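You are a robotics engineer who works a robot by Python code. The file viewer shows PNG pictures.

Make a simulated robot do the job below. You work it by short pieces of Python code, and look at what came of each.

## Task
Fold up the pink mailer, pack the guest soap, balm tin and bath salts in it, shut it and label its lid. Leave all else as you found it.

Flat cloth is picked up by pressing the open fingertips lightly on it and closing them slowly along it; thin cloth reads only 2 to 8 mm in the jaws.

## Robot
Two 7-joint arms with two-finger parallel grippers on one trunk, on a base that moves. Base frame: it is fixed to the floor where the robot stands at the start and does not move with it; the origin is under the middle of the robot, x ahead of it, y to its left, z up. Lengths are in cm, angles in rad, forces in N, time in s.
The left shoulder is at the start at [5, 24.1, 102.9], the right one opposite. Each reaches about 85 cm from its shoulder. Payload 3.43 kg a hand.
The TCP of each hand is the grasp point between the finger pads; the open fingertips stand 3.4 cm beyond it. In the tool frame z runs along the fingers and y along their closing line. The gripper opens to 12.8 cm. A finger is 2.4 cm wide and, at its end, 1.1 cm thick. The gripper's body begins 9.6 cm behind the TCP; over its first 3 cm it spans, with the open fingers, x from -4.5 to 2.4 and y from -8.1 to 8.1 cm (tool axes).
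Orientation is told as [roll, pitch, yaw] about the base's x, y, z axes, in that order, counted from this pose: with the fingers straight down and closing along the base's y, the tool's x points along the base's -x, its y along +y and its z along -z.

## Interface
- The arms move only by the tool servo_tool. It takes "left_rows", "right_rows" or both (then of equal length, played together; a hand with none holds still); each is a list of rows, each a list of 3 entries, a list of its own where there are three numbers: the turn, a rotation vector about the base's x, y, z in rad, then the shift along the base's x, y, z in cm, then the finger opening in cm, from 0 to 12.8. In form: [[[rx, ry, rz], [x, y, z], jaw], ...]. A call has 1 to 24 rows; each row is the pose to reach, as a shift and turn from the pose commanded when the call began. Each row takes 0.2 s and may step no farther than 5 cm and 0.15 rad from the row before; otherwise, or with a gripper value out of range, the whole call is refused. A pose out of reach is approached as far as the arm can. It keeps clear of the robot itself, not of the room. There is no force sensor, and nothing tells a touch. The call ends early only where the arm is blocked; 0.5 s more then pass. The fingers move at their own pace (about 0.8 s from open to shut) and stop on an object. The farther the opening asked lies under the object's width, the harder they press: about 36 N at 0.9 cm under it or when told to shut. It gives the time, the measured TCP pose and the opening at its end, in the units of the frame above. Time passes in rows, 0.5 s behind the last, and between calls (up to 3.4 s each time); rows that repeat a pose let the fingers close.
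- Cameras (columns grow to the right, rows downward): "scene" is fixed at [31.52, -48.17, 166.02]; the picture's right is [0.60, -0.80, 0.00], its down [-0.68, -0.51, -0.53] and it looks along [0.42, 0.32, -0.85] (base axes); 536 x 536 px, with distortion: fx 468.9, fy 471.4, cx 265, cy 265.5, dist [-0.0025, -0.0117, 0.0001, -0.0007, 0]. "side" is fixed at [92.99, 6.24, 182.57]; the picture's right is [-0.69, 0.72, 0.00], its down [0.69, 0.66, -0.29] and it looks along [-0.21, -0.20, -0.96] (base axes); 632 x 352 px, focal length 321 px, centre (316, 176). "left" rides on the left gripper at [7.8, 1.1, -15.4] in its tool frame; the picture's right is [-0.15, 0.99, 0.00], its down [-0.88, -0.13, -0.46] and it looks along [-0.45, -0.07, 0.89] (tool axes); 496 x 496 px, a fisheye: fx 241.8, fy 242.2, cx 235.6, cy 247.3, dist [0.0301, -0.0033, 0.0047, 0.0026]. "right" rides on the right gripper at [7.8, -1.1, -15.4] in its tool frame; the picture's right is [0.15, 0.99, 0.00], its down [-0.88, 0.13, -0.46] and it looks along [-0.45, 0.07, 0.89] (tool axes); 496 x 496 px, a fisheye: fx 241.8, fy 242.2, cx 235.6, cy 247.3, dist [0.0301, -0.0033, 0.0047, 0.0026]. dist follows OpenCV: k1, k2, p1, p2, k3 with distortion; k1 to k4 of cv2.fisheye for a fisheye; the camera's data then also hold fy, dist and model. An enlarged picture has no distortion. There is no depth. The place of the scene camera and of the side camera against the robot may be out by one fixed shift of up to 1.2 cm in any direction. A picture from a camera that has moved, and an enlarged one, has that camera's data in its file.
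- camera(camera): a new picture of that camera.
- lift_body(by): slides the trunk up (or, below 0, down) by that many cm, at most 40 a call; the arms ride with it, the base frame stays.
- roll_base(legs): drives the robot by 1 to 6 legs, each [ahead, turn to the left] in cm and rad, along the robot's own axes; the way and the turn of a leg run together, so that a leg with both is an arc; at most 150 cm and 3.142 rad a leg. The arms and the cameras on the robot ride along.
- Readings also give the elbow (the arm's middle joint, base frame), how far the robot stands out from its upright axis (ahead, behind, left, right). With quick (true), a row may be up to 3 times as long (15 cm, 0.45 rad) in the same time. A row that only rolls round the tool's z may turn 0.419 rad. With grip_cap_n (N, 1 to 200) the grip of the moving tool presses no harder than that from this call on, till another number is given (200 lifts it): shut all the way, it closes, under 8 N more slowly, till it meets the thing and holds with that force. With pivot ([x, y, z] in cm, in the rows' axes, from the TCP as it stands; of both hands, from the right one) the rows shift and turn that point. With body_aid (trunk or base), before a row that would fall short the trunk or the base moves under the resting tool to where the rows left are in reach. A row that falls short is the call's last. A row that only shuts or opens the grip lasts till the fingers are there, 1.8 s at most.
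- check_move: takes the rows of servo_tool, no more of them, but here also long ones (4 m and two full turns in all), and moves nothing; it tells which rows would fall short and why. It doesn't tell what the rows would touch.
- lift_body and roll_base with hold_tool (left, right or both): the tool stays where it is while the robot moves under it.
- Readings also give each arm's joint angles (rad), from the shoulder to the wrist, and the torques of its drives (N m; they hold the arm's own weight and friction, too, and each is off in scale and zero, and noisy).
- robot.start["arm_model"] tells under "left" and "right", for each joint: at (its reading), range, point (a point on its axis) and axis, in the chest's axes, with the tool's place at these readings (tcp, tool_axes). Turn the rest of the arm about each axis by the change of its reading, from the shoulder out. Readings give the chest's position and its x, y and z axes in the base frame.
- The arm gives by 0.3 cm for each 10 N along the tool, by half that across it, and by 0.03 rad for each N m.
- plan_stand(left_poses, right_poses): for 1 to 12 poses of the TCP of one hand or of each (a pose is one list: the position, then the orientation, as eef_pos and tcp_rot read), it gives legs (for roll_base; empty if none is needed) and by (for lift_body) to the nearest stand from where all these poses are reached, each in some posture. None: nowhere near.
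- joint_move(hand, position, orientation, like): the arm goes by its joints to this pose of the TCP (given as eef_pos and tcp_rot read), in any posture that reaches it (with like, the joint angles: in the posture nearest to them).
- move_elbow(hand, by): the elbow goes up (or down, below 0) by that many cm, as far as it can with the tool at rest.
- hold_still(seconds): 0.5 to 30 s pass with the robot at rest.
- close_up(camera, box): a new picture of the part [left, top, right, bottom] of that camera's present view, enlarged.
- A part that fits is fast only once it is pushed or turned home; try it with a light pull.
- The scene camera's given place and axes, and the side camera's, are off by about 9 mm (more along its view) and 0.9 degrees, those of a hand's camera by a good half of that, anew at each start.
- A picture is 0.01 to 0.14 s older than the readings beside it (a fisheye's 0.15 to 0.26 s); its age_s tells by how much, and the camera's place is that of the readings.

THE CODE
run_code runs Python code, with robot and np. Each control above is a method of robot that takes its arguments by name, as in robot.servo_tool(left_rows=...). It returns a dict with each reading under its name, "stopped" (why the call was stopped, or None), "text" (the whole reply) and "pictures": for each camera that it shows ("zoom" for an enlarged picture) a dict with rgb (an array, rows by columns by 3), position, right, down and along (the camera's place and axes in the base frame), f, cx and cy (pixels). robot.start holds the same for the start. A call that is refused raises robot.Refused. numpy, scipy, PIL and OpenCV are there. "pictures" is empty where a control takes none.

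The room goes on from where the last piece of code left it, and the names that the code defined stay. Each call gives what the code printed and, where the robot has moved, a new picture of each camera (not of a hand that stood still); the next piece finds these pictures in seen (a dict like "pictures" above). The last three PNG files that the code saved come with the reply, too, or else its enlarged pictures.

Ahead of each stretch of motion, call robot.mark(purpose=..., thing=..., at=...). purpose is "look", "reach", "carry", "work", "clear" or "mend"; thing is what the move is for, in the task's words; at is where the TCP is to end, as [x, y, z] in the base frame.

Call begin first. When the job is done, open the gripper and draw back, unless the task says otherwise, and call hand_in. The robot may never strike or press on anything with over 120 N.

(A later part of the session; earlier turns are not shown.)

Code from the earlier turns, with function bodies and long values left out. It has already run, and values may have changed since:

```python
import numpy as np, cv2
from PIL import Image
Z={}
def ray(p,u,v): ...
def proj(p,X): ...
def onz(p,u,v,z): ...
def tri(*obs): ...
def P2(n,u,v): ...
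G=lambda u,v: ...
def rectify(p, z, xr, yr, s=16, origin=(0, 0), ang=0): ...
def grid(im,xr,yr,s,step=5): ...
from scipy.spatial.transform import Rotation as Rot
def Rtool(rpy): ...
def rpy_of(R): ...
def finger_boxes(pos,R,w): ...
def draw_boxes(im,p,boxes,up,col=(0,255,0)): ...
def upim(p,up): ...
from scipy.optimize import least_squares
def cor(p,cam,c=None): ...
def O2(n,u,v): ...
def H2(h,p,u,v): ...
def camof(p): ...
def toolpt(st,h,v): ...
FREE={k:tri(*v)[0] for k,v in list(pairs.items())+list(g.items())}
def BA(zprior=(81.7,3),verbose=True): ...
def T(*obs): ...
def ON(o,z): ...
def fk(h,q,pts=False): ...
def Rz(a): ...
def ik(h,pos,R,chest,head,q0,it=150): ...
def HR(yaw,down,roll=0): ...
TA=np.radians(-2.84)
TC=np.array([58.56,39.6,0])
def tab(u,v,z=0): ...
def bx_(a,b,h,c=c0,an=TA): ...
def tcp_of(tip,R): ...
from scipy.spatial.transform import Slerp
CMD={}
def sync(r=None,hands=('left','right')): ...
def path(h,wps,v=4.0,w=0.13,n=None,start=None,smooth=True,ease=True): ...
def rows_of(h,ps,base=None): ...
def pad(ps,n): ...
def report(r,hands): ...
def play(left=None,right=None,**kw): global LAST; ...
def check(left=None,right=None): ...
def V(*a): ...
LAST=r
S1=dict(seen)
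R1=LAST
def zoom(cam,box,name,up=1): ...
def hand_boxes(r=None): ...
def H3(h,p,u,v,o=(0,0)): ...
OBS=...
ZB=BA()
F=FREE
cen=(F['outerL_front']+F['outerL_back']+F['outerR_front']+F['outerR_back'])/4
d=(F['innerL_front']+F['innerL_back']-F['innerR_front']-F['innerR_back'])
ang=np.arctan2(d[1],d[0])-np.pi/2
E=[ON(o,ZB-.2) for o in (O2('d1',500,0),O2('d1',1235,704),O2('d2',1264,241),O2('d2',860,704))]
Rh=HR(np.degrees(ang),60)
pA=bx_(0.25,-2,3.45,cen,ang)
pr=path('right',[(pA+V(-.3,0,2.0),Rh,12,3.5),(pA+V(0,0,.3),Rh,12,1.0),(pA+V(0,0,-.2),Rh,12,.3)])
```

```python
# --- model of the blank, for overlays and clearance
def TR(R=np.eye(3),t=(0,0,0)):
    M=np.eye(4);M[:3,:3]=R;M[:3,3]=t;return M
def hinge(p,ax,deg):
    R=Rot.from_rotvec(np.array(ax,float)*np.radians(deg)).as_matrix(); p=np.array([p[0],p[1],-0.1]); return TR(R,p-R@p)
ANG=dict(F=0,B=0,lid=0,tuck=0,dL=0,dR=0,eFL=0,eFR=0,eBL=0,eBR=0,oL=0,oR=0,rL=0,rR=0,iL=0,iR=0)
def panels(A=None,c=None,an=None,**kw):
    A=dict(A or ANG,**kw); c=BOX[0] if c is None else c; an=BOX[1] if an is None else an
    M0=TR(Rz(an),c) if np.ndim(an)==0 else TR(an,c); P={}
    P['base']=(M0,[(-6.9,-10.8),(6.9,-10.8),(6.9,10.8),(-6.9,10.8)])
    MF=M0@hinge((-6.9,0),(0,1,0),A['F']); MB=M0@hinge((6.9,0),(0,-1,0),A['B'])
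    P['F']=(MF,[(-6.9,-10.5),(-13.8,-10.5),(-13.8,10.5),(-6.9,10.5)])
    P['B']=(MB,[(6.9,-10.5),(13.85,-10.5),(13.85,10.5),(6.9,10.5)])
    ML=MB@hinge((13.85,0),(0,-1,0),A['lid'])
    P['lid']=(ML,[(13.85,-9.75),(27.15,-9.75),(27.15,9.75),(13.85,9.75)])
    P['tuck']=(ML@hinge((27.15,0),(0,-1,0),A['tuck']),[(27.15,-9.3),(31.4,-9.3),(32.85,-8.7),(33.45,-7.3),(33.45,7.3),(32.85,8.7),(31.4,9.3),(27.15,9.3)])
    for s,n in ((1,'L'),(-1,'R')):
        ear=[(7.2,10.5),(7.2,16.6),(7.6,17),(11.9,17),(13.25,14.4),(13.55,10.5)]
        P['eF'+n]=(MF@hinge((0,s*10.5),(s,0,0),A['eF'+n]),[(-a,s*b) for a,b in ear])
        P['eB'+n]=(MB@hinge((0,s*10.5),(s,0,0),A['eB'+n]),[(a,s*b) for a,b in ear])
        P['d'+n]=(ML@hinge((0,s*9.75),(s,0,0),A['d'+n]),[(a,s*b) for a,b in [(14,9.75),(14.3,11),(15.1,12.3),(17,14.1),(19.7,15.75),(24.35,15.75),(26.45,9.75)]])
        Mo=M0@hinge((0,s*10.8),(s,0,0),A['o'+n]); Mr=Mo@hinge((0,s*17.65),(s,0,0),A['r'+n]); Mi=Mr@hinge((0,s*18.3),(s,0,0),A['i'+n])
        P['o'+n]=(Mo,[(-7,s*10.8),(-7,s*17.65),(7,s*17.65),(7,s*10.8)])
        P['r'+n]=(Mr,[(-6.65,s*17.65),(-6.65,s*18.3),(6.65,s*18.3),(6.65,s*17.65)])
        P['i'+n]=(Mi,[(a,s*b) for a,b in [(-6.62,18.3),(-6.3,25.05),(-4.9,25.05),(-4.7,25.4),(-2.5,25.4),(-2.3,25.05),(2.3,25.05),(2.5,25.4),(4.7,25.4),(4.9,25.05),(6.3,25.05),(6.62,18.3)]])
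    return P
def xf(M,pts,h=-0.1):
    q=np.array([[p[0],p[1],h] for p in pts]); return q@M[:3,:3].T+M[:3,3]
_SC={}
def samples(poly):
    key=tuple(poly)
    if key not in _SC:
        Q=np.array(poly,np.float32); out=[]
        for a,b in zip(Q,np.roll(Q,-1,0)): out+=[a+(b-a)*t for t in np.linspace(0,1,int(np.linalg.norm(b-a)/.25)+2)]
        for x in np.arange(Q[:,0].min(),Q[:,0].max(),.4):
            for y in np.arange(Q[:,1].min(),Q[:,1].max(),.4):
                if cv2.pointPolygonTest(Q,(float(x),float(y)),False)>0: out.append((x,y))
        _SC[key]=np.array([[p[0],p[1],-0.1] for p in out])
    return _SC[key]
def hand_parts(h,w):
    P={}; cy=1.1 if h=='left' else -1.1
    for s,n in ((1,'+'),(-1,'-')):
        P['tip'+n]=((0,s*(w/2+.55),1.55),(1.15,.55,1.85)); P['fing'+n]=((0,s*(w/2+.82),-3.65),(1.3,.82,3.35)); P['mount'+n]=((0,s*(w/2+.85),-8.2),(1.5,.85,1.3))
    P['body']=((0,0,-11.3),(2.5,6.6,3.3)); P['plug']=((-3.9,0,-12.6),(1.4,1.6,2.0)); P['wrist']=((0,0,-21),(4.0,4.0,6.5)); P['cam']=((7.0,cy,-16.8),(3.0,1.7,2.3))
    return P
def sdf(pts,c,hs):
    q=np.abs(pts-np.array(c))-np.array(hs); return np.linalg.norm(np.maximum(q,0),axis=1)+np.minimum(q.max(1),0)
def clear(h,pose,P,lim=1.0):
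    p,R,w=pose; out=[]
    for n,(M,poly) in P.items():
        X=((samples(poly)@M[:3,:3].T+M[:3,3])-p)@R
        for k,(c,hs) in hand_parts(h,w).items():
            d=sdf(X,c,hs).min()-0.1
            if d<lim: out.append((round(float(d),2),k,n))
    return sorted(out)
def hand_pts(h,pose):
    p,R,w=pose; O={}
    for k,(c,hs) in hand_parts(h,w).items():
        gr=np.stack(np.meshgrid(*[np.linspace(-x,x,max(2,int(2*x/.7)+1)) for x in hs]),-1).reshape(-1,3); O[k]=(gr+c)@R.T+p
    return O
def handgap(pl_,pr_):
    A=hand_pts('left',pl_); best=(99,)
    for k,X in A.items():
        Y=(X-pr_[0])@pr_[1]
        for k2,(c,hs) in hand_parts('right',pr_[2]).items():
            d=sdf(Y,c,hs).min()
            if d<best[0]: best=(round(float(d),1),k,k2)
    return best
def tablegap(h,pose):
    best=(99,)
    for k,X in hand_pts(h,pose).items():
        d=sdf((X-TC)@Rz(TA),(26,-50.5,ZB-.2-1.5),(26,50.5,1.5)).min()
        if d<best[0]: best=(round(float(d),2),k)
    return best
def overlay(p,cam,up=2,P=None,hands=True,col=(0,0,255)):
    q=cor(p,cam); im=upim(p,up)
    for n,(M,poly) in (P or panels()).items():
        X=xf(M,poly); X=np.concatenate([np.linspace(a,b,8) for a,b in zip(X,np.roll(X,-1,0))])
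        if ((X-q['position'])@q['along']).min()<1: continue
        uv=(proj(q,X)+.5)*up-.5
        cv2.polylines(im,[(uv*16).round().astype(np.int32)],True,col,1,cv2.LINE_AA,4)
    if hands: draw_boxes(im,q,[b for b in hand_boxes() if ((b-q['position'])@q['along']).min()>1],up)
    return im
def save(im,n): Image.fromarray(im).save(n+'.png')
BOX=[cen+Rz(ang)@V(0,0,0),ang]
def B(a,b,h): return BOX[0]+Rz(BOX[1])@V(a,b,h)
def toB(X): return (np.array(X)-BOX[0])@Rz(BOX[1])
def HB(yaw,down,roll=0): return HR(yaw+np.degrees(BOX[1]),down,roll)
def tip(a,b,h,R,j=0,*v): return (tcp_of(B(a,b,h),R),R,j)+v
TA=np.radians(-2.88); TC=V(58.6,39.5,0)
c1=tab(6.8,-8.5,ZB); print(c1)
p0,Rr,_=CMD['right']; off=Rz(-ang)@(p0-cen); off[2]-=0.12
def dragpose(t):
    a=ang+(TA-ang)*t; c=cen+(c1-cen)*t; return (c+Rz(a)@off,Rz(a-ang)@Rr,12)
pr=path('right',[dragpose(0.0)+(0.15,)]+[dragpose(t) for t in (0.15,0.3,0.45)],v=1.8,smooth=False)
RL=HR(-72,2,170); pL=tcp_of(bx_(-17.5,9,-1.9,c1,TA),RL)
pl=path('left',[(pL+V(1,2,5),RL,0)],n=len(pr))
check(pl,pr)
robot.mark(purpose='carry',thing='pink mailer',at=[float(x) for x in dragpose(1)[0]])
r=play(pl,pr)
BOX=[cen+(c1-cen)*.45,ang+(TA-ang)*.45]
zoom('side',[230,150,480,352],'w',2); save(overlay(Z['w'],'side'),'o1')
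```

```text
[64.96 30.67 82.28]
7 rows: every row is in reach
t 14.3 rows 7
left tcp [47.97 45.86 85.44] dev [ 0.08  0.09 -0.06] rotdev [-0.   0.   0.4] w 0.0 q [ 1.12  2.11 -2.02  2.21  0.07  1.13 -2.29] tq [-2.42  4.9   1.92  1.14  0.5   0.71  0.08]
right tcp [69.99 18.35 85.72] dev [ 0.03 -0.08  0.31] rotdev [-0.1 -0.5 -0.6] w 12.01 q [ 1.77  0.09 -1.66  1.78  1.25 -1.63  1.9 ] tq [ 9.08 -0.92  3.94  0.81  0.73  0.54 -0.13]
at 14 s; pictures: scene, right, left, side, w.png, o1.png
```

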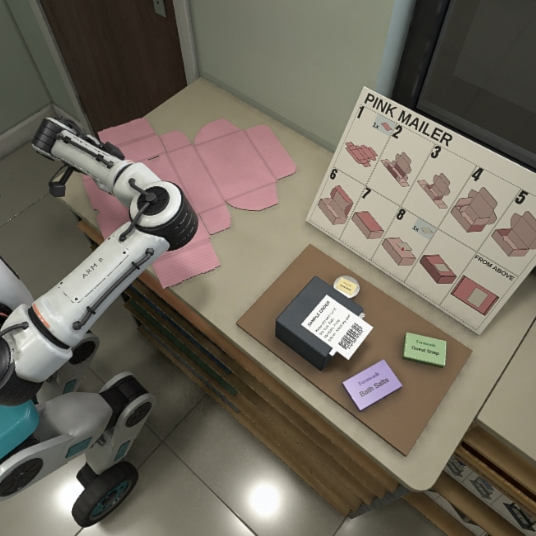

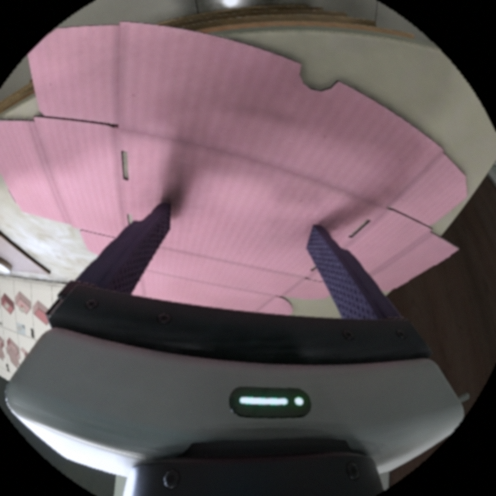

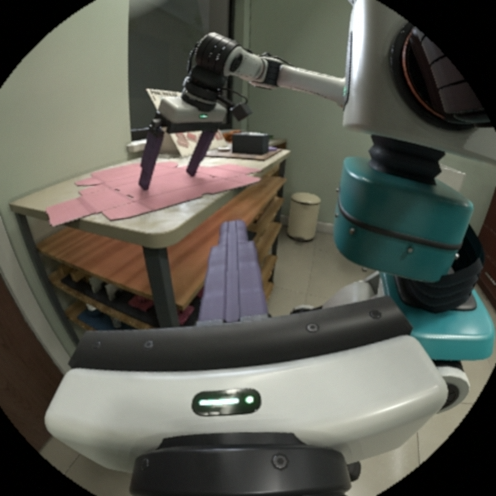

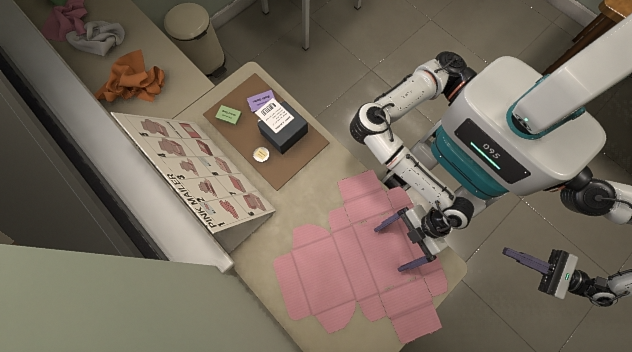

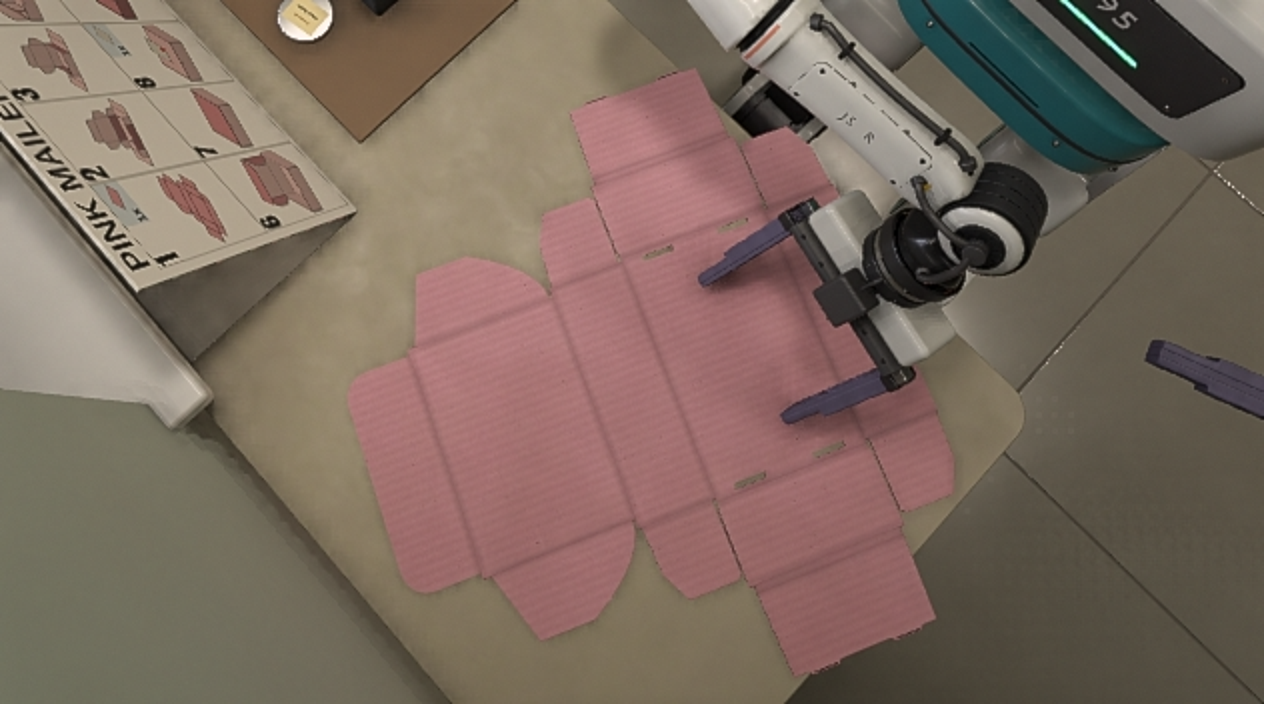

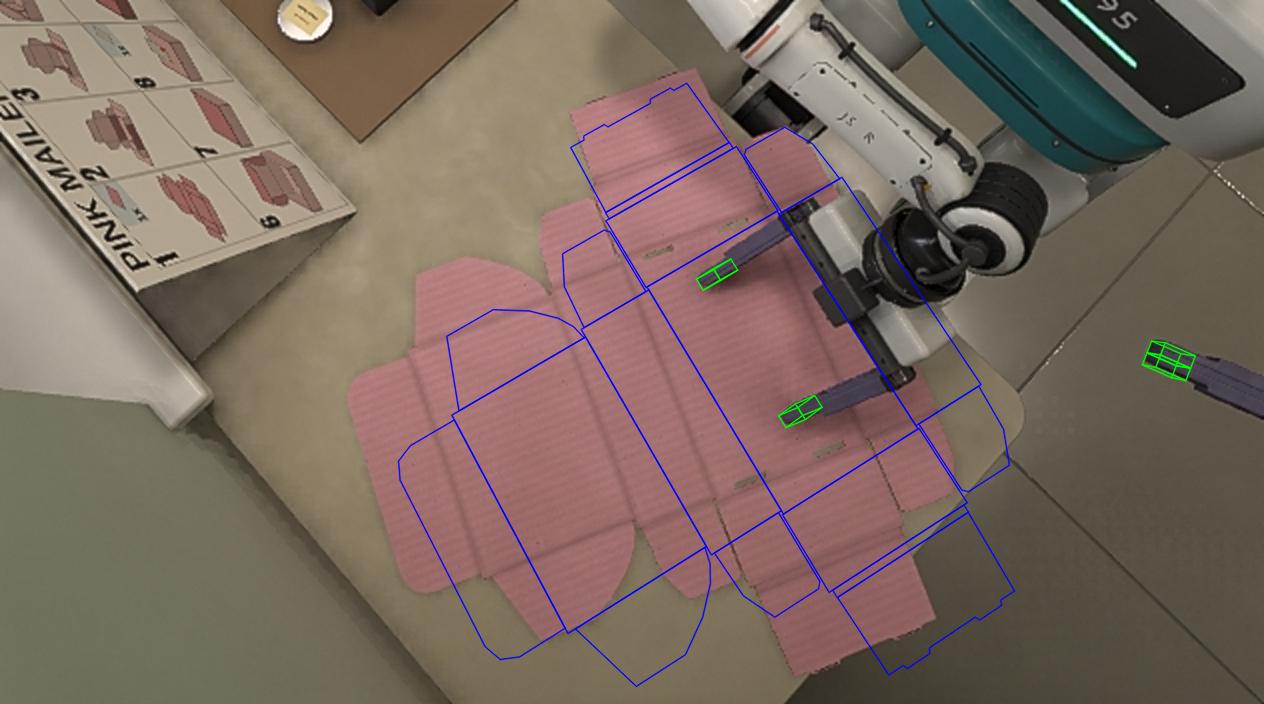

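```python
def fitbox(obs,free=(),A=None,x0=None,setit=True,full=False):
    """obs: (panel,(a,b),(cam,p,u,v)); fits x,y,yaw (and z, tilt if full) and the free crease angles"""
    A=dict(A or ANG); c=BOX[0].copy()
    def mk(x):
        cc=V(x[0],x[1],x[3] if full else c[2]); an=(Rz(x[2])@Rot.from_rotvec([x[4],x[5],0]).as_matrix()) if full else x[2]
        n=6 if full else 3
        return cc,an,dict(A,**{k:x[n+i] for i,k in enumerate(free)})
    def res(x):
        cc,an,AA=mk(x); P=panels(AA,cc,an); r=[]
        for n,ab,(cam,p,u,v) in obs:
            X=xf(P[n][0],[ab],ab[2] if len(ab)>2 else 0)[0]; o,d=ray(cor(p,cam),u,v); e=(X-o)-d*((X-o)@d); r+=list(e)
        r+=[0.02*(x[0]-c[0]),0.02*(x[1]-c[1]),0.2*(x[2]-BOX[1])]
        return np.array(r)
    s=least_squares(res,[c[0],c[1],BOX[1]]+([c[2],0,0] if full else [])+[A[k] for k in free])
    cc,an,AA=mk(s.x)
    print('box',cc,'yaw %.2f'%np.degrees(s.x[2]),('tilt',np.degrees(s.x[4:6])) if full else '',{k:round(AA[k],1) for k in free},'res',np.linalg.norm(s.fun[:-3].reshape(-1,3),axis=1))
    if setit: BOX[0]=cc;BOX[1]=s.x[2];ANG.update(AA)
    return cc,an,AA
fitbox([('iR',(-6.3,-25.05),O2('w',695,69)),('iR',(6.3,-25.05),O2('w',571,109)),('iL',(6.3,25.05),O2('w',796,676)),('iL',(-6.3,25.05),O2('w',935,617)),('dL',(24.35,15.75),O2('w',543,640)),('dR',(24.35,-15.75),O2('w',416,274))])
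print('hand in box',toB(LAST['right_eef_pos']))
```

```text
box [72.08 17.53 82.28] yaw -26.35  {} res [0.17 0.22 0.09 0.09 0.07 0.17]
hand in box [-2.24 -0.19  3.44]
at 14 s; pictures: none, as the robot has not moved
```

```python
CMD['right'][0]=CMD['right'][0]+V(0,0,.31)
p0,Rr,_=CMD['right']
Rh=HB(-3,60); pA=B(1.25,-2,0); pA[2]=85.72
robot.mark(purpose='mend',thing='pink mailer',at=[float(x) for x in pA])
pr=path('right',[((p0+pA)/2+V(0,0,.8),Slerp([0,1],Rot.from_matrix([Rr,Rh]))(.5).as_matrix(),12,1.6),(pA+V(0,0,.3),Rh,12,1.6),(pA+V(0,0,-.32),Rh,12,.4)],ease=False)
r=play(right=pr)
```

```text
t 15.6 rows 5
left tcp [47.96 45.87 85.43] dev [ 0.07  0.1  -0.07] rotdev [0.  0.1 0.2] w 0.0 q [ 1.12  2.1  -2.02  2.21  0.07  1.13 -2.29] tq [-1.31  4.97  1.74  1.28  0.57  0.71  0.  ]
right tcp [72.41 15.24 85.89] dev [0.1  0.06 0.49] rotdev [-0.2 -0.6 -0.2] w 11.96 q [ 1.76  0.11 -1.67  1.69  1.26 -1.69  1.98] tq [ 7.71 -0.38  1.77  0.99  1.18  0.21  0.17]
at 16 s; pictures: scene, right, side
```

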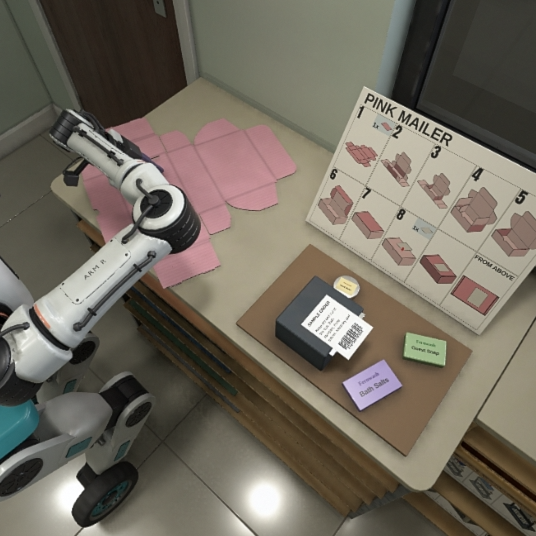

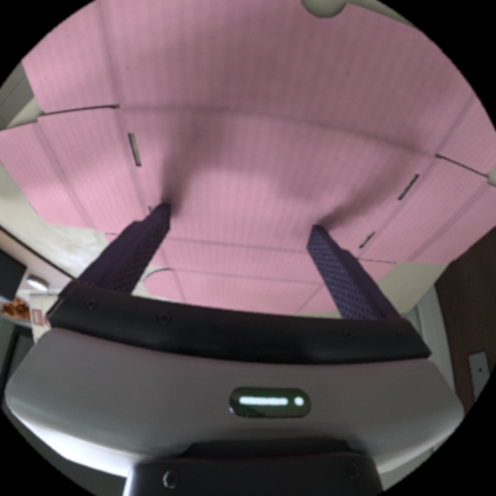

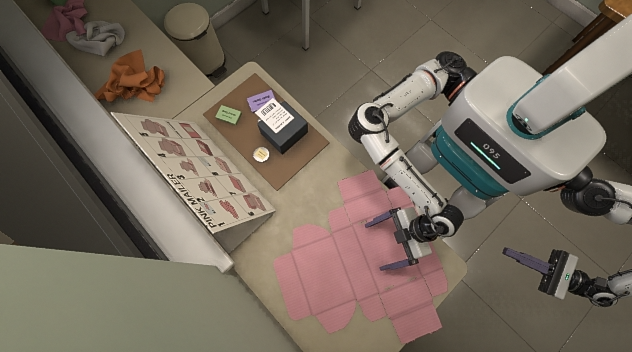

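```python
def drag(h,cT,aT,frac=1,v=1.8,dz=0,w=0.06):
    p0,Rr,j=CMD[h]; c0_,a0=BOX[0].copy(),BOX[1]; off=Rz(-a0)@(p0-c0_)
    def f(t):
        a=a0+(aT-a0)*t; c=c0_+(cT-c0_)*t; return (c+Rz(a)@off+V(0,0,dz),Rz(a-a0)@Rr,j)
    ps=path(h,[f(t*frac) for t in (.25,.5,.75,1)],v=v,w=w,smooth=False)
    return ps,[c0_+(cT-c0_)*frac,a0+(aT-a0)*frac]
pr,nb=drag('right',c1,TA,0.5,v=1.5)
robot.mark(purpose='carry',thing='pink mailer',at=[float(x) for x in pr[-1][0]])
r=play(right=pr); BOX=nb
zoom('side',[250,160,500,352],'w',2); save(overlay(Z['w'],'side'),'o1')
```

```text
t 17.3 rows 6
left tcp [47.97 45.84 85.46] dev [ 0.08  0.07 -0.04] rotdev [0.  0.1 0.1] w 0.0 q [ 1.11  2.11 -2.02  2.21  0.07  1.13 -2.29] tq [-1.46  5.3   1.82  1.3   0.58  0.69 -0.01]
right tcp [69.37 21.77 85.89] dev [ 0.14 -0.08  0.49] rotdev [-0.  -0.5 -0.6] w 12.02 q [ 1.77 -0.02 -1.64  1.7   1.26 -1.66  1.93] tq [ 7.2  -1.5   4.39  1.12  1.1   1.02 -0.1 ]
at 17 s; pictures: scene, right, side, w.png, o1.png
```

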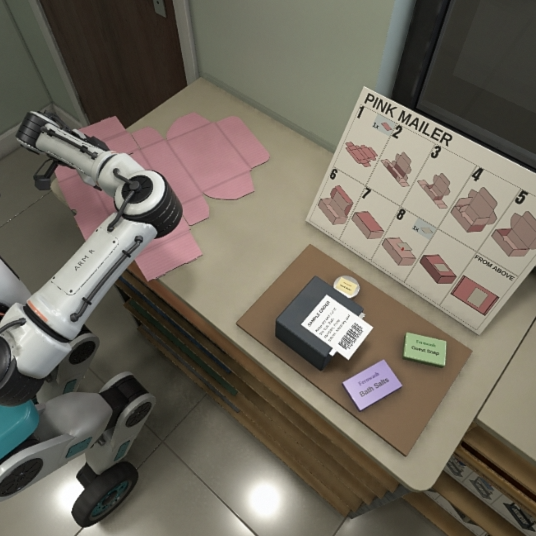

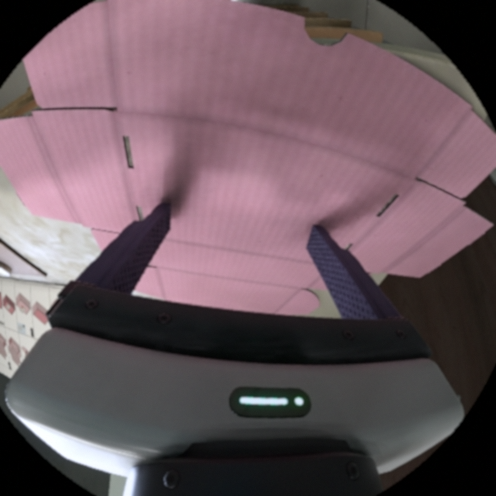

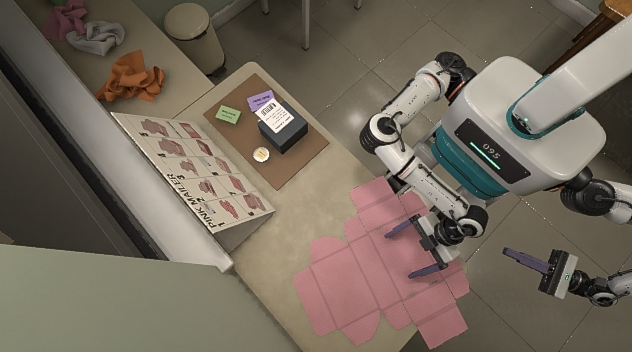

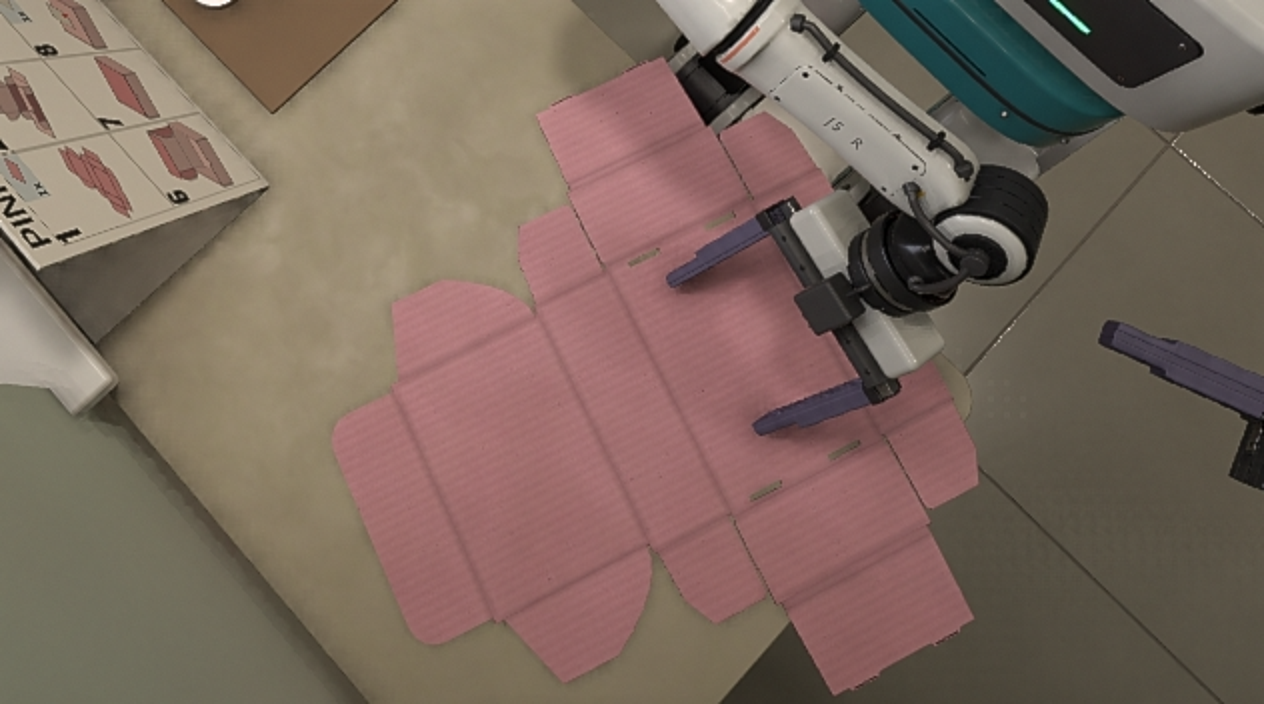

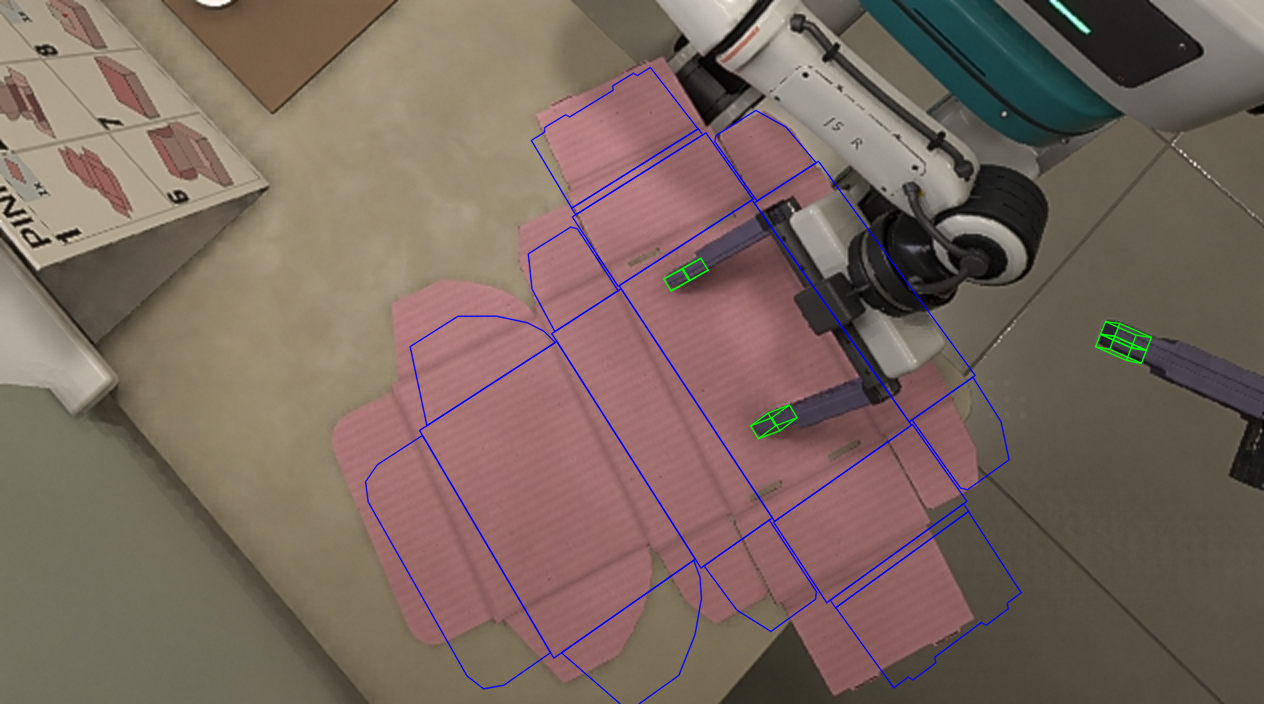

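```python
fitbox([('iR',(-6.3,-25.05),O2('w',663,58)),('iR',(6.3,-25.05),O2('w',537,113)),('iL',(6.3,25.05),O2('w',835,695)),('iL',(-6.3,25.05),O2('w',973,619)),('dL',(24.35,15.75),O2('w',565,683)),('dR',(24.35,-15.75),O2('w',392,301))])
print('hand in box',toB(LAST['right_eef_pos']),np.degrees(LAST['right_tcp_rot'][2]-BOX[1]))
def totab(X): return (np.array(X)-TC)@Rz(TA)
print('tab',totab(BOX[0]),'dust',totab(B(19.7,15.75,0)),totab(B(15,9.75,0)))
```

```text
box [69.54 22.72 82.28] yaw -21.38  {} res [0.16 0.11 0.13 0.07 0.05 0.04]
hand in box [ 0.19 -0.94  3.61] 3.1049227304126563
tab [ 11.77 -16.21  82.28] dust [35.45 -7.53 82.28] [ 29.09 -11.73  82.28]
at 17 s; pictures: none, as the robot has not moved
```

```python
RP=HR(-95,0,90)
pin=(tcp_of(tab(7,0.7,ZB-.1),RP),RP,2.4)
pre=(tcp_of(tab(6.6,6.5,ZB-.1),RP),RP,2.4)
pl=path('left',[pre,pin+(2.0,)])
P=panels()
for i,p in enumerate(pl): print(i,toB(p[0]+3.4*p[1][:,2]),clear('left',p,P,.9)[:3],tablegap('left',p),handgap(p,CMD['right']))
check(pl)
```

```text
0 [-25.26  11.84   2.79] [] (8.52, 'tip-') (17.4, 'tip+', 'cam')
1 [-23.26  13.34   2.26] [] (6.79, 'tip-') (17.6, 'tip+', 'cam')
2 [-21.38  14.66   1.78] [] (5.72, 'tip-') (18.2, 'tip-', 'body')
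3 [-19.63  15.81   1.34] [] (5.43, 'tip-') (17.7, 'tip+', 'body')
4 [-18.03  16.8    0.95] [] (5.41, 'tip+') (17.3, 'tip+', 'body')
5 [-16.59  17.64   0.62] [] (5.56, 'tip+') (16.9, 'tip+', 'mount+')
6 [-15.33  18.33   0.35] [] (5.85, 'tip+') (16.5, 'tip+', 'mount+')
7 [-14.25  18.89   0.13] [] (6.1, 'tip+') (16.3, 'tip+', 'mount+')
8 [-13.38  19.32  -0.03] [] (6.26, 'tip+') (16.2, 'tip+', 'mount+')
9 [-12.72  19.62  -0.13] [] (6.4, 'tip+') (16.2, 'tip+', 'mount+')
10 [-12.29  19.81  -0.16] [] (6.51, 'tip-') (16.1, 'tip+', 'fing+')
11 [-12.11  19.89  -0.13] [] (6.47, 'tip-') (16.1, 'tip+', 'fing+')
12 [-11.92  19.51  -0.1 ] [] (6.03, 'tip-') (15.6, 'tip+', 'fing+')
13 [-11.21  17.82  -0.1 ] [] (4.21, 'tip-') (13.9, 'tip+', 'fing+')
14 [-10.29  15.54  -0.1 ] [] (1.74, 'tip-') (11.5, 'tip+', 'fing+')
15 [-9.89 14.52 -0.1 ] [] (0.66, 'tip-') (10.5, 'tip+', 'fing+')
16 rows: every row is in reach
at 17 s; pictures: scene, side
```

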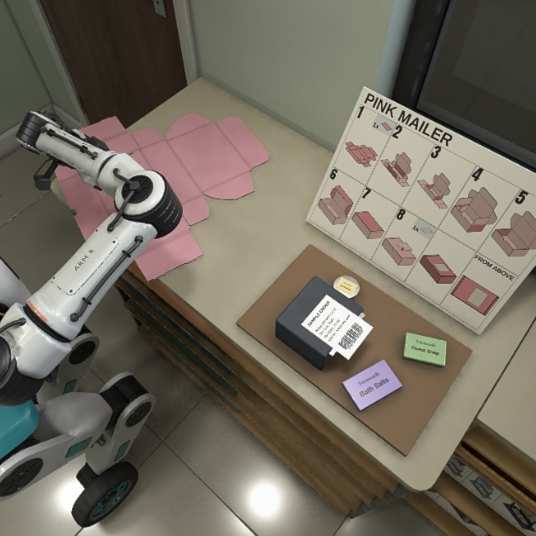

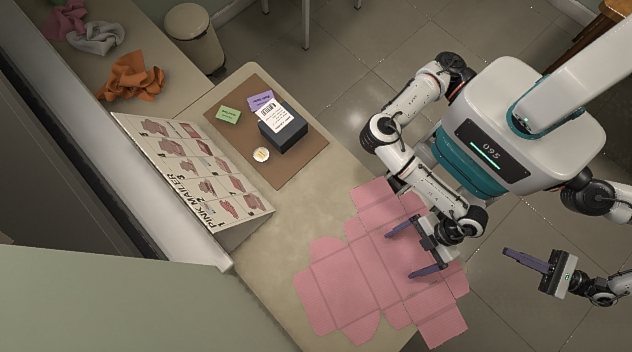

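```python
robot.mark(purpose='reach',thing='pink mailer, front left ear',at=[float(x) for x in pin[0]])
r=play(pl)
zoom('left',[130,130,330,300],'t2',1)
```

```text
t 21.0 rows 16
left tcp [65.94 43.33 82.34] dev [0.02 0.1  0.16] rotdev [-0.2 -0.  -0. ] w 2.41 q [ 1.08  1.29 -1.64  1.46  0.02  1.41 -0.56] tq [ 7.28  6.54  3.71  0.28  0.88  0.4  -0.05]
right tcp [69.33 21.82 85.88] dev [ 0.1  -0.03  0.48] rotdev [-0.1 -0.4 -0.4] w 12.01 q [ 1.76 -0.02 -1.65  1.7   1.26 -1.66  1.93] tq [ 7.91 -0.19  3.68  0.85  0.87  0.79 -0.07]
at 21 s; pictures: scene, left, side, t2.png
```

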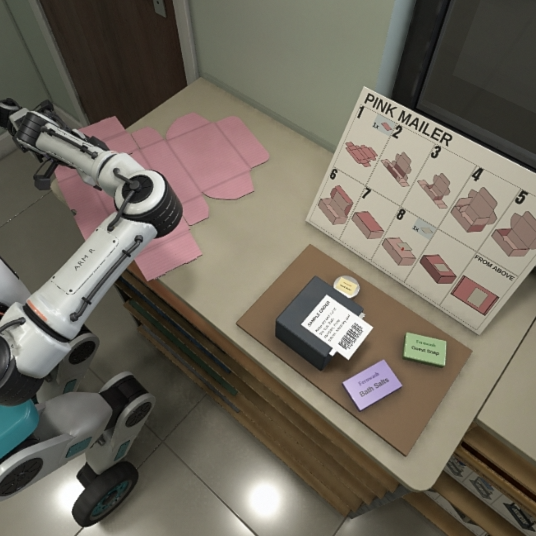

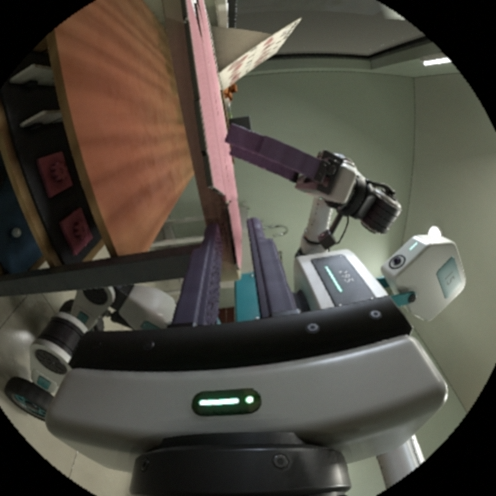

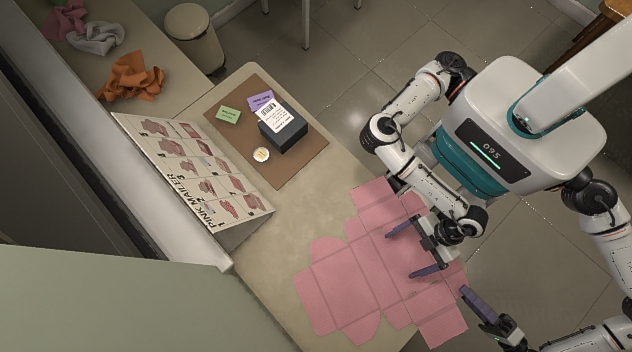

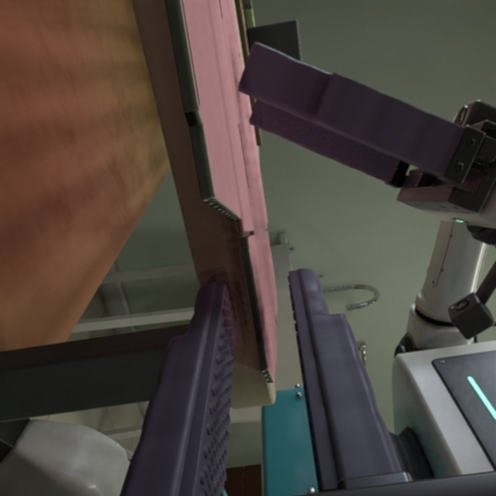

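```python
p,R,_=CMD['left']
robot.mark(purpose='carry',thing='pink mailer',at=[float(x) for x in tab(-3.6,9,ZB)])
pr0,Rr,_=CMD['right']
r=play([(p+V(0,0,-.05),R,0)]*3,[(pr0,Rr,12),(pr0+V(0,0,.5),Rr,12),(pr0+V(0,0,1.3),Rr,12)])
pl,nb=drag('left',c1,TA,1,v=2.0,w=.05)
BOX=nb
Rh=HB(0,60); pA=B(1.25,-2,0); pA[2]=85.45
n=len(pl)
pr=path('right',[(pA+V(0,0,1.2),Rh,12)],n=n)+[(pA+V(0,0,.6),Rh,12),(pA+V(0,0,.2),Rh,12),(pA,Rh,12)]
r=play(pl,pr)
zoom('side',[270,170,520,352],'w',2); save(overlay(Z['w'],'side'),'o1')
```

```text
t 22.2 rows 3
left tcp [66.02 43.19 82.04] dev [ 0.1  -0.04 -0.09] rotdev [-0.   0.  -0.1] w 0.19 q [ 1.08  1.29 -1.64  1.46  0.02  1.4  -0.56] tq [ 7.25  5.78  3.89 -0.03  0.99  0.46 -0.07]
right tcp [69.24 21.94 86.57] dev [ 0.01  0.09 -0.13] rotdev [ 0.1  0.2 -0.1] w 12.0 q [ 1.77 -0.02 -1.63  1.7   1.28 -1.67  1.92] tq [11.88  1.48  5.57 -0.39 -0.34 -0.25 -0.06]
t 24.3 rows 10
left tcp [55.05 49.15 82.26] dev [0.03 0.17 0.13] rotdev [0.2 0.1 0.1] w 0.19 q [ 0.94  1.77 -1.81  1.87  0.21  1.26 -0.91] tq [1.24 7.25 2.34 0.75 0.44 1.12 0.02]
right tcp [66.07 28.66 85.79] dev [-0.04  0.05  0.34] rotdev [ 0.  -0.5 -0.2] w 12.0 q [ 1.77 -0.14 -1.62  1.69  1.24 -1.59  1.8 ] tq [6.56 0.61 2.18 0.04 0.5  0.36 0.01]
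at 24 s; pictures: scene, right, left, side, w.png, o1.png
```

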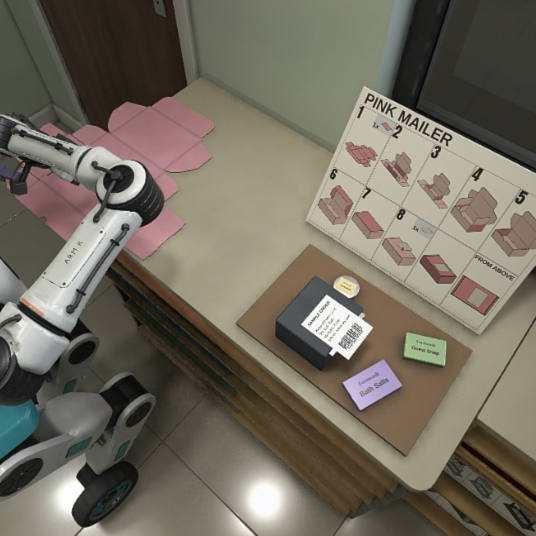

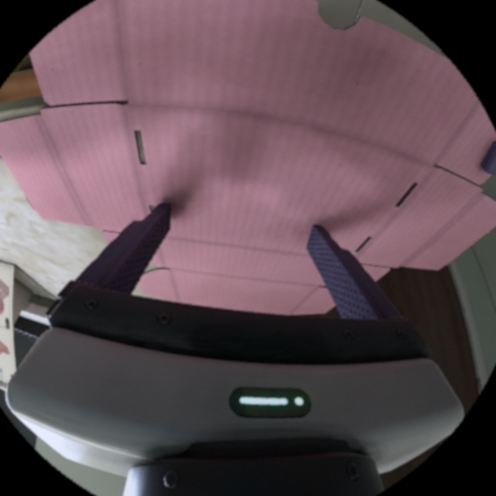

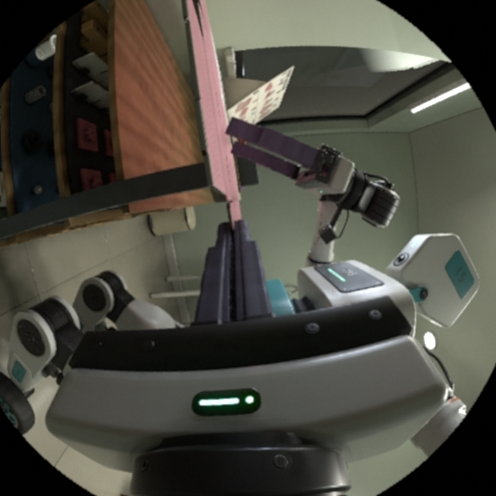

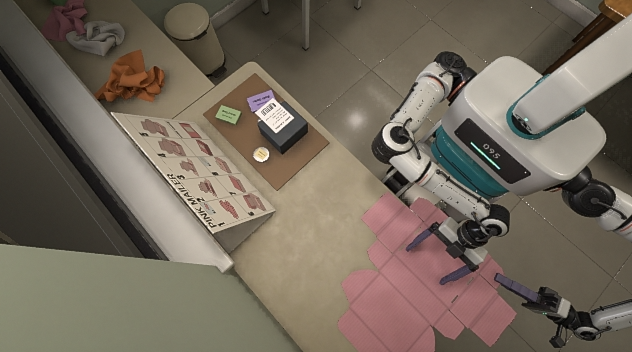

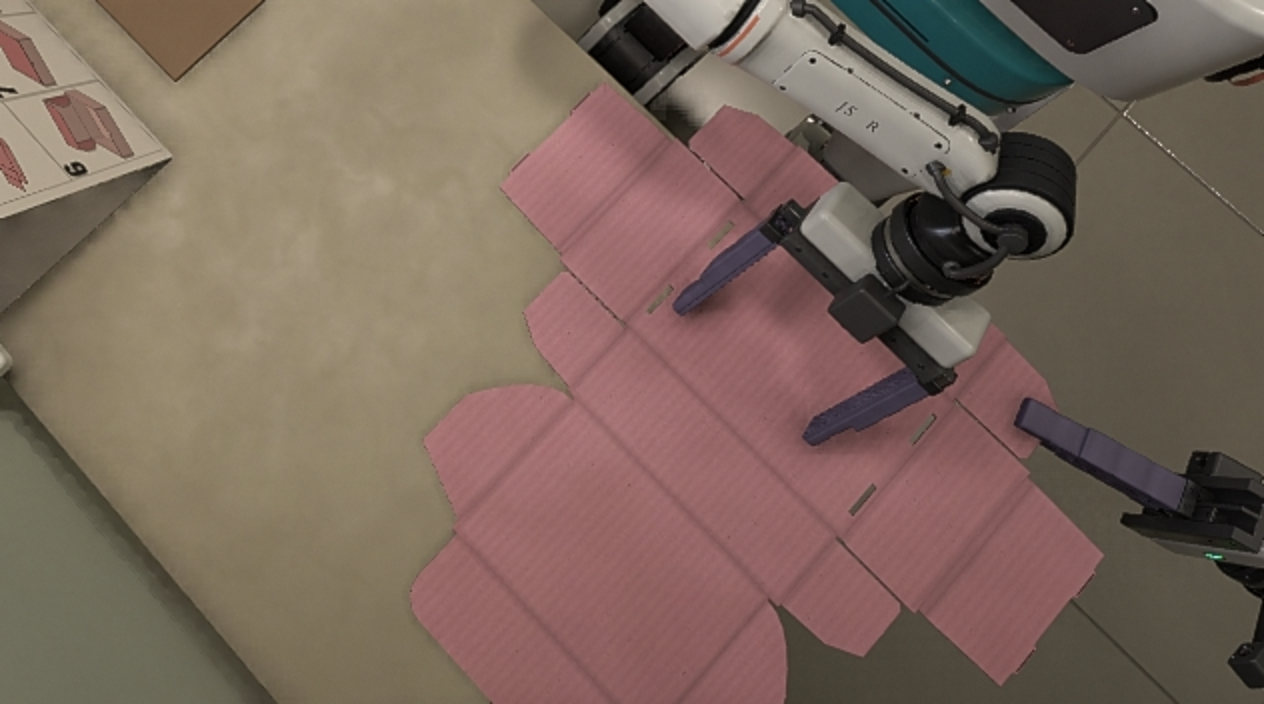

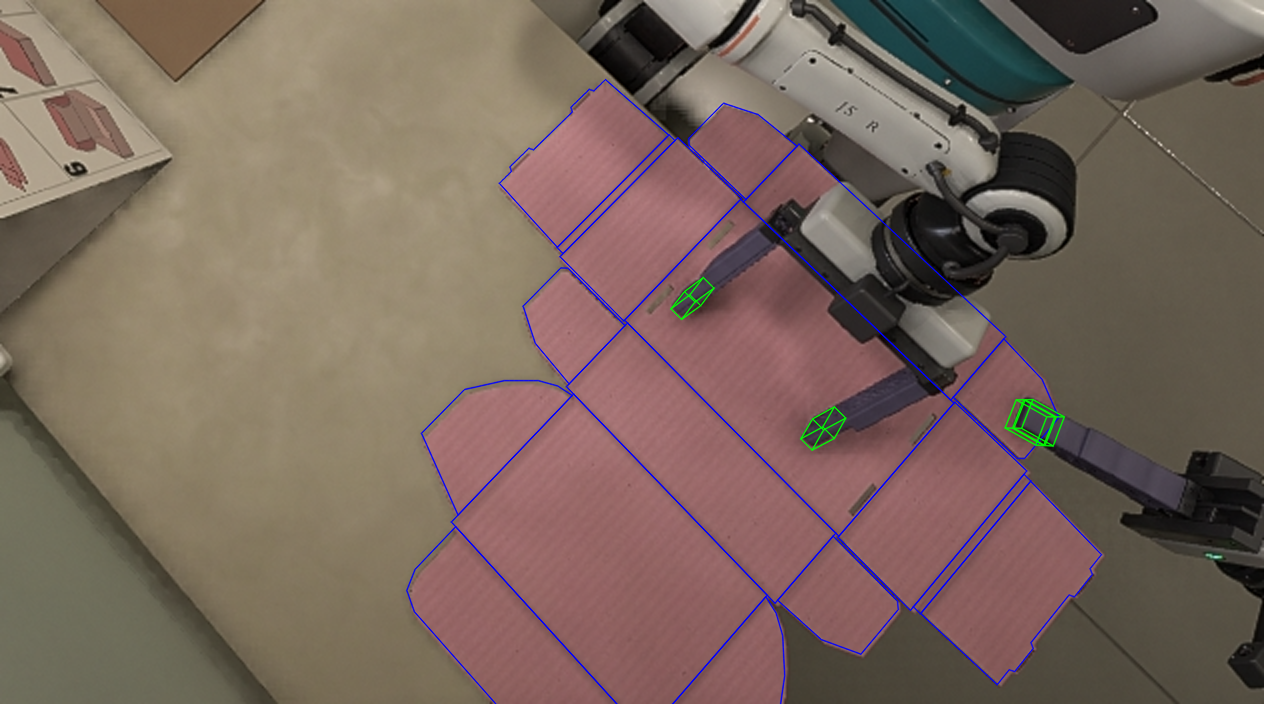

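```python
fitbox([('iR',(-6.3,-25.05),O2('w',603,83)),('iR',(6.3,-25.05),O2('w',501,188)),('oL',(7,17.65),O2('w',916,613)),('oL',(-7,17.65),O2('w',1029,474)),('dR',(24.35,-15.75),O2('w',424,441)),('eBL',(11.9,17),O2('w',863,657))])
def touch(pn,ab,R,gap=0,side=-1,jaw=0,**A):
    """TCP pose whose shut fingertips touch panel pn at ab; side -1: from its outer (under) face"""
    M=panels(**A)[pn][0]; n=M[:3,2]*(-side); X=xf(M,[ab],-0.2 if side<0 else 0)[0]
    s=abs(n@R[:,0])*1.1+abs(n@R[:,1])*(1.08+jaw/2)
    return (tcp_of(X-n*(s+gap),R),R,jaw)
def lerpR(Ra,Rb,t): return Slerp([0,1],Rot.from_matrix([Ra,Rb]))(min(max(t,0),1)).as_matrix()
def audit(h,ps,As=None,lim=.8,other=True):
    for i,p in enumerate(ps):
        P=panels(**(As[i] if As else {})); o=CMD['right' if h=='left' else 'left']
        hg=(handgap(p,o) if h=='left' else handgap(o,p)) if other else None
        tg=tablegap(h,p); cl=clear(h,p,P,lim)[:4]
        print(i,toB(p[0]+3.4*p[1][:,2]).round(1),cl,tg if tg[0]<1.5 else '',hg if hg and hg[0]<5 else '')
p,R,_=CMD['left']
Ra=HB(-68,0,165); Rb=HB(-70,14,178)
ap=[(p,R,1.6)]*2+path('left',[tip(-11.6,18.6,-.15,lerpR(R,Ra,.08),1.6),tip(-14.8,15.5,-2.3,lerpR(R,Ra,.55),0),touch('F',(-11.9,6.8),Ra,.7)],v=2.5,start=(p,R,1.6))
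phis=[0,8,20,33,46,59,72,85,96,105,110]
arc=[touch('F',(-11.9,6.8),lerpR(Ra,Rb,f/90),F=f) for f in phis]
audit('left',ap+arc,[{}]*len(ap)+[dict(F=f) for f in phis])
check(ap+arc)
```

```text
box [65.1  30.95 82.28] yaw -2.42  {} res [0.14 0.15 0.13 0.11 0.09 0.15]
0 [-9.9 14.3 -0.2] [(0.65, 'tip+', 'eFL'), (0.75, 'tip-', 'eFL')]  
1 [-9.9 14.3 -0.2] [(0.65, 'tip+', 'eFL'), (0.75, 'tip-', 'eFL')]  
2 [-10.4  16.   -0.1] [(0.62, 'tip+', 'eFL'), (0.71, 'tip-', 'eFL')]  
3 [-11.3  18.3  -0.1] []  
4 [-12.   18.5  -0.2] []  
5 [-12.9  18.2  -0.6] []  
6 [-13.7  17.6  -1.2] []  
7 [-14.4  16.8  -1.8] []  
8 [-14.8  16.   -2.2] []  
9 [-14.7  15.1  -2.3] []  
10 [-14.5  13.7  -2.3] []  
11 [-14.   12.1  -2.3] []  
12 [-13.3  10.1  -2.3] [(0.56, 'tip+', 'F'), (0.7, 'tip+', 'eFL')]  
13 [-12.4   7.8  -2.3] [(0.61, 'tip+', 'F'), (0.73, 'fing+', 'eFL'), (0.76, 'tip+', 'eFL')]  
14 [-11.9   6.8  -2.2] [(0.52, 'fing+', 'F'), (0.63, 'fing+', 'eFL'), (0.65, 'tip+', 'F'), (0.79, 'fing-', 'F')]  
15 [-11.9   6.8  -1.5] [(-0.13, 'fing+', 'F'), (-0.05, 'tip+', 'F'), (-0.04, 'fing+', 'eFL'), (0.09, 'fing-', 'F')]  
16 [-12.    6.8  -0.7] [(-0.03, 'fing+', 'F'), (-0.03, 'tip+', 'F'), (0.01, 'fing+', 'eFL'), (0.05, 'fing-', 'F')]  
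17 [-12.    6.8   0.4] [(-0.01, 'tip-', 'F'), (0.02, 'fing-', 'eFL'), (0.1, 'tip+', 'F'), (0.12, 'fing-', 'F')]  
18 [-11.9   6.8   1.4] [(-0.01, 'tip-', 'F'), (0.09, 'fing-', 'eFL'), (0.24, 'fing-', 'F'), (0.36, 'tip+', 'F')]  
19 [-11.5   6.8   2.4] [(-0.03, 'tip-', 'F'), (0.16, 'fing-', 'eFL'), (0.26, 'fing-', 'F'), (0.54, 'tip-', 'eFL')]  
20 [-10.8   6.8   3.4] [(-0.02, 'tip-', 'F'), (0.29, 'fing-', 'F'), (0.29, 'fing-', 'eFL'), (0.72, 'tip-', 'eFL')]  
21 [-9.9  6.8  4.2] [(-0.0, 'tip-', 'F'), (0.41, 'fing-', 'F'), (0.41, 'fing-', 'eFL')]  
22 [-8.7  6.8  4.8] [(0.05, 'tip-', 'F'), (0.6, 'fing-', 'F'), (0.65, 'fing-', 'eFL')]  (4.7, 'tip-', 'body')
23 [-7.5  6.8  5. ] [(-0.0, 'tip-', 'F'), (0.79, 'fing-', 'F'), (0.8, 'fing-', 'eFL')]  (3.9, 'tip-', 'mount+')
24 [-6.8  6.8  5.1] [(-0.0, 'tip-', 'F')]  (3.4, 'tip-', 'mount+')
25 [-6.4  6.8  5. ] [(0.06, 'tip-', 'F')]  (3.2, 'tip-', 'mount+')
26 rows: every row is in reach
at 24 s; pictures: scene, side
```

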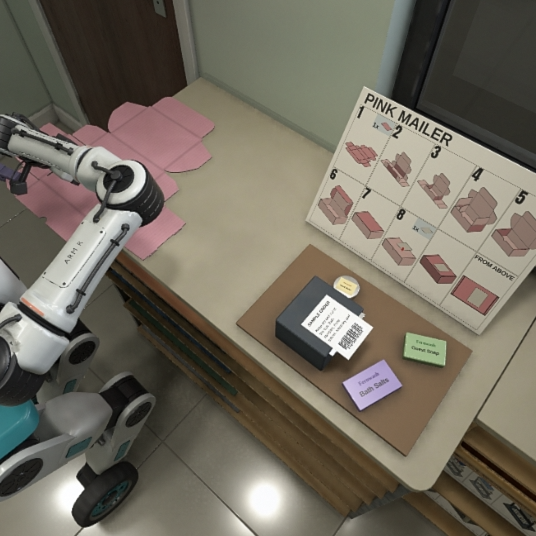

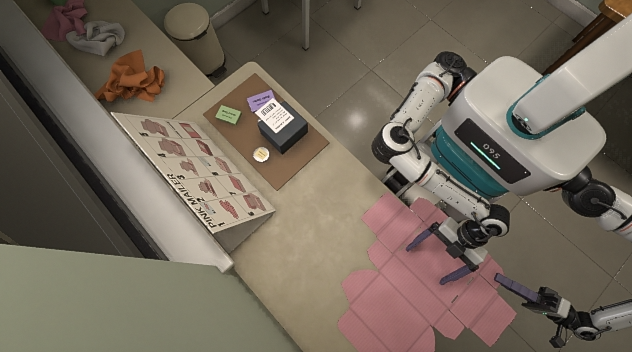

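```python
def mk(purpose,thing,pose): robot.mark(purpose=purpose,thing=thing,at=[float(x) for x in pose[0]])
mk('reach','pink mailer, front wall',ap[-1]); r=play(ap[1:])
mk('work','pink mailer, front wall',arc[-1]); r=play(arc[1:])
ANG['F']=110
zoom('left',[110,110,370,330],'t2',2); save(overlay(Z['t2'],'left'),'t2')
```

```text
t 27.9 rows 14
left tcp [52.37 41.35 80.05] dev [ 0.01 -0.1   0.01] rotdev [ 0.1 -0.2 -0.3] w 0.01 q [ 1.18  1.76 -2.2   2.12  0.3   0.97 -2.48] tq [0.51 5.42 1.72 2.28 0.27 0.85 0.07]
right tcp [66.07 28.66 85.78] dev [-0.04  0.05  0.33] rotdev [-0.1 -0.5 -0.1] w 12.0 q [ 1.77 -0.15 -1.62  1.69  1.24 -1.59  1.81] tq [7.07 0.79 2.64 0.62 0.62 0.37 0.  ]
t 30.3 rows 10
left tcp [57.8 41.3 88.2] dev [-0.18  0.14  0.05] rotdev [ 0.2 -0.  -0.3] w 0.01 q [ 1.13  1.92 -1.58  2.29 -0.09  0.75 -1.89] tq [ 2.52  4.55  3.63 -0.22  1.37 -0.46 -0.06]
right tcp [66.37 28.64 85.75] dev [0.26 0.03 0.3 ] rotdev [ 0.1 -0.5 -0.6] w 11.97 q [ 1.77 -0.15 -1.62  1.68  1.24 -1.59  1.81] tq [ 6.23  0.84  2.39  0.86  1.22  0.23 -0.23]
at 30 s; pictures: scene, left, side, t2.png
```

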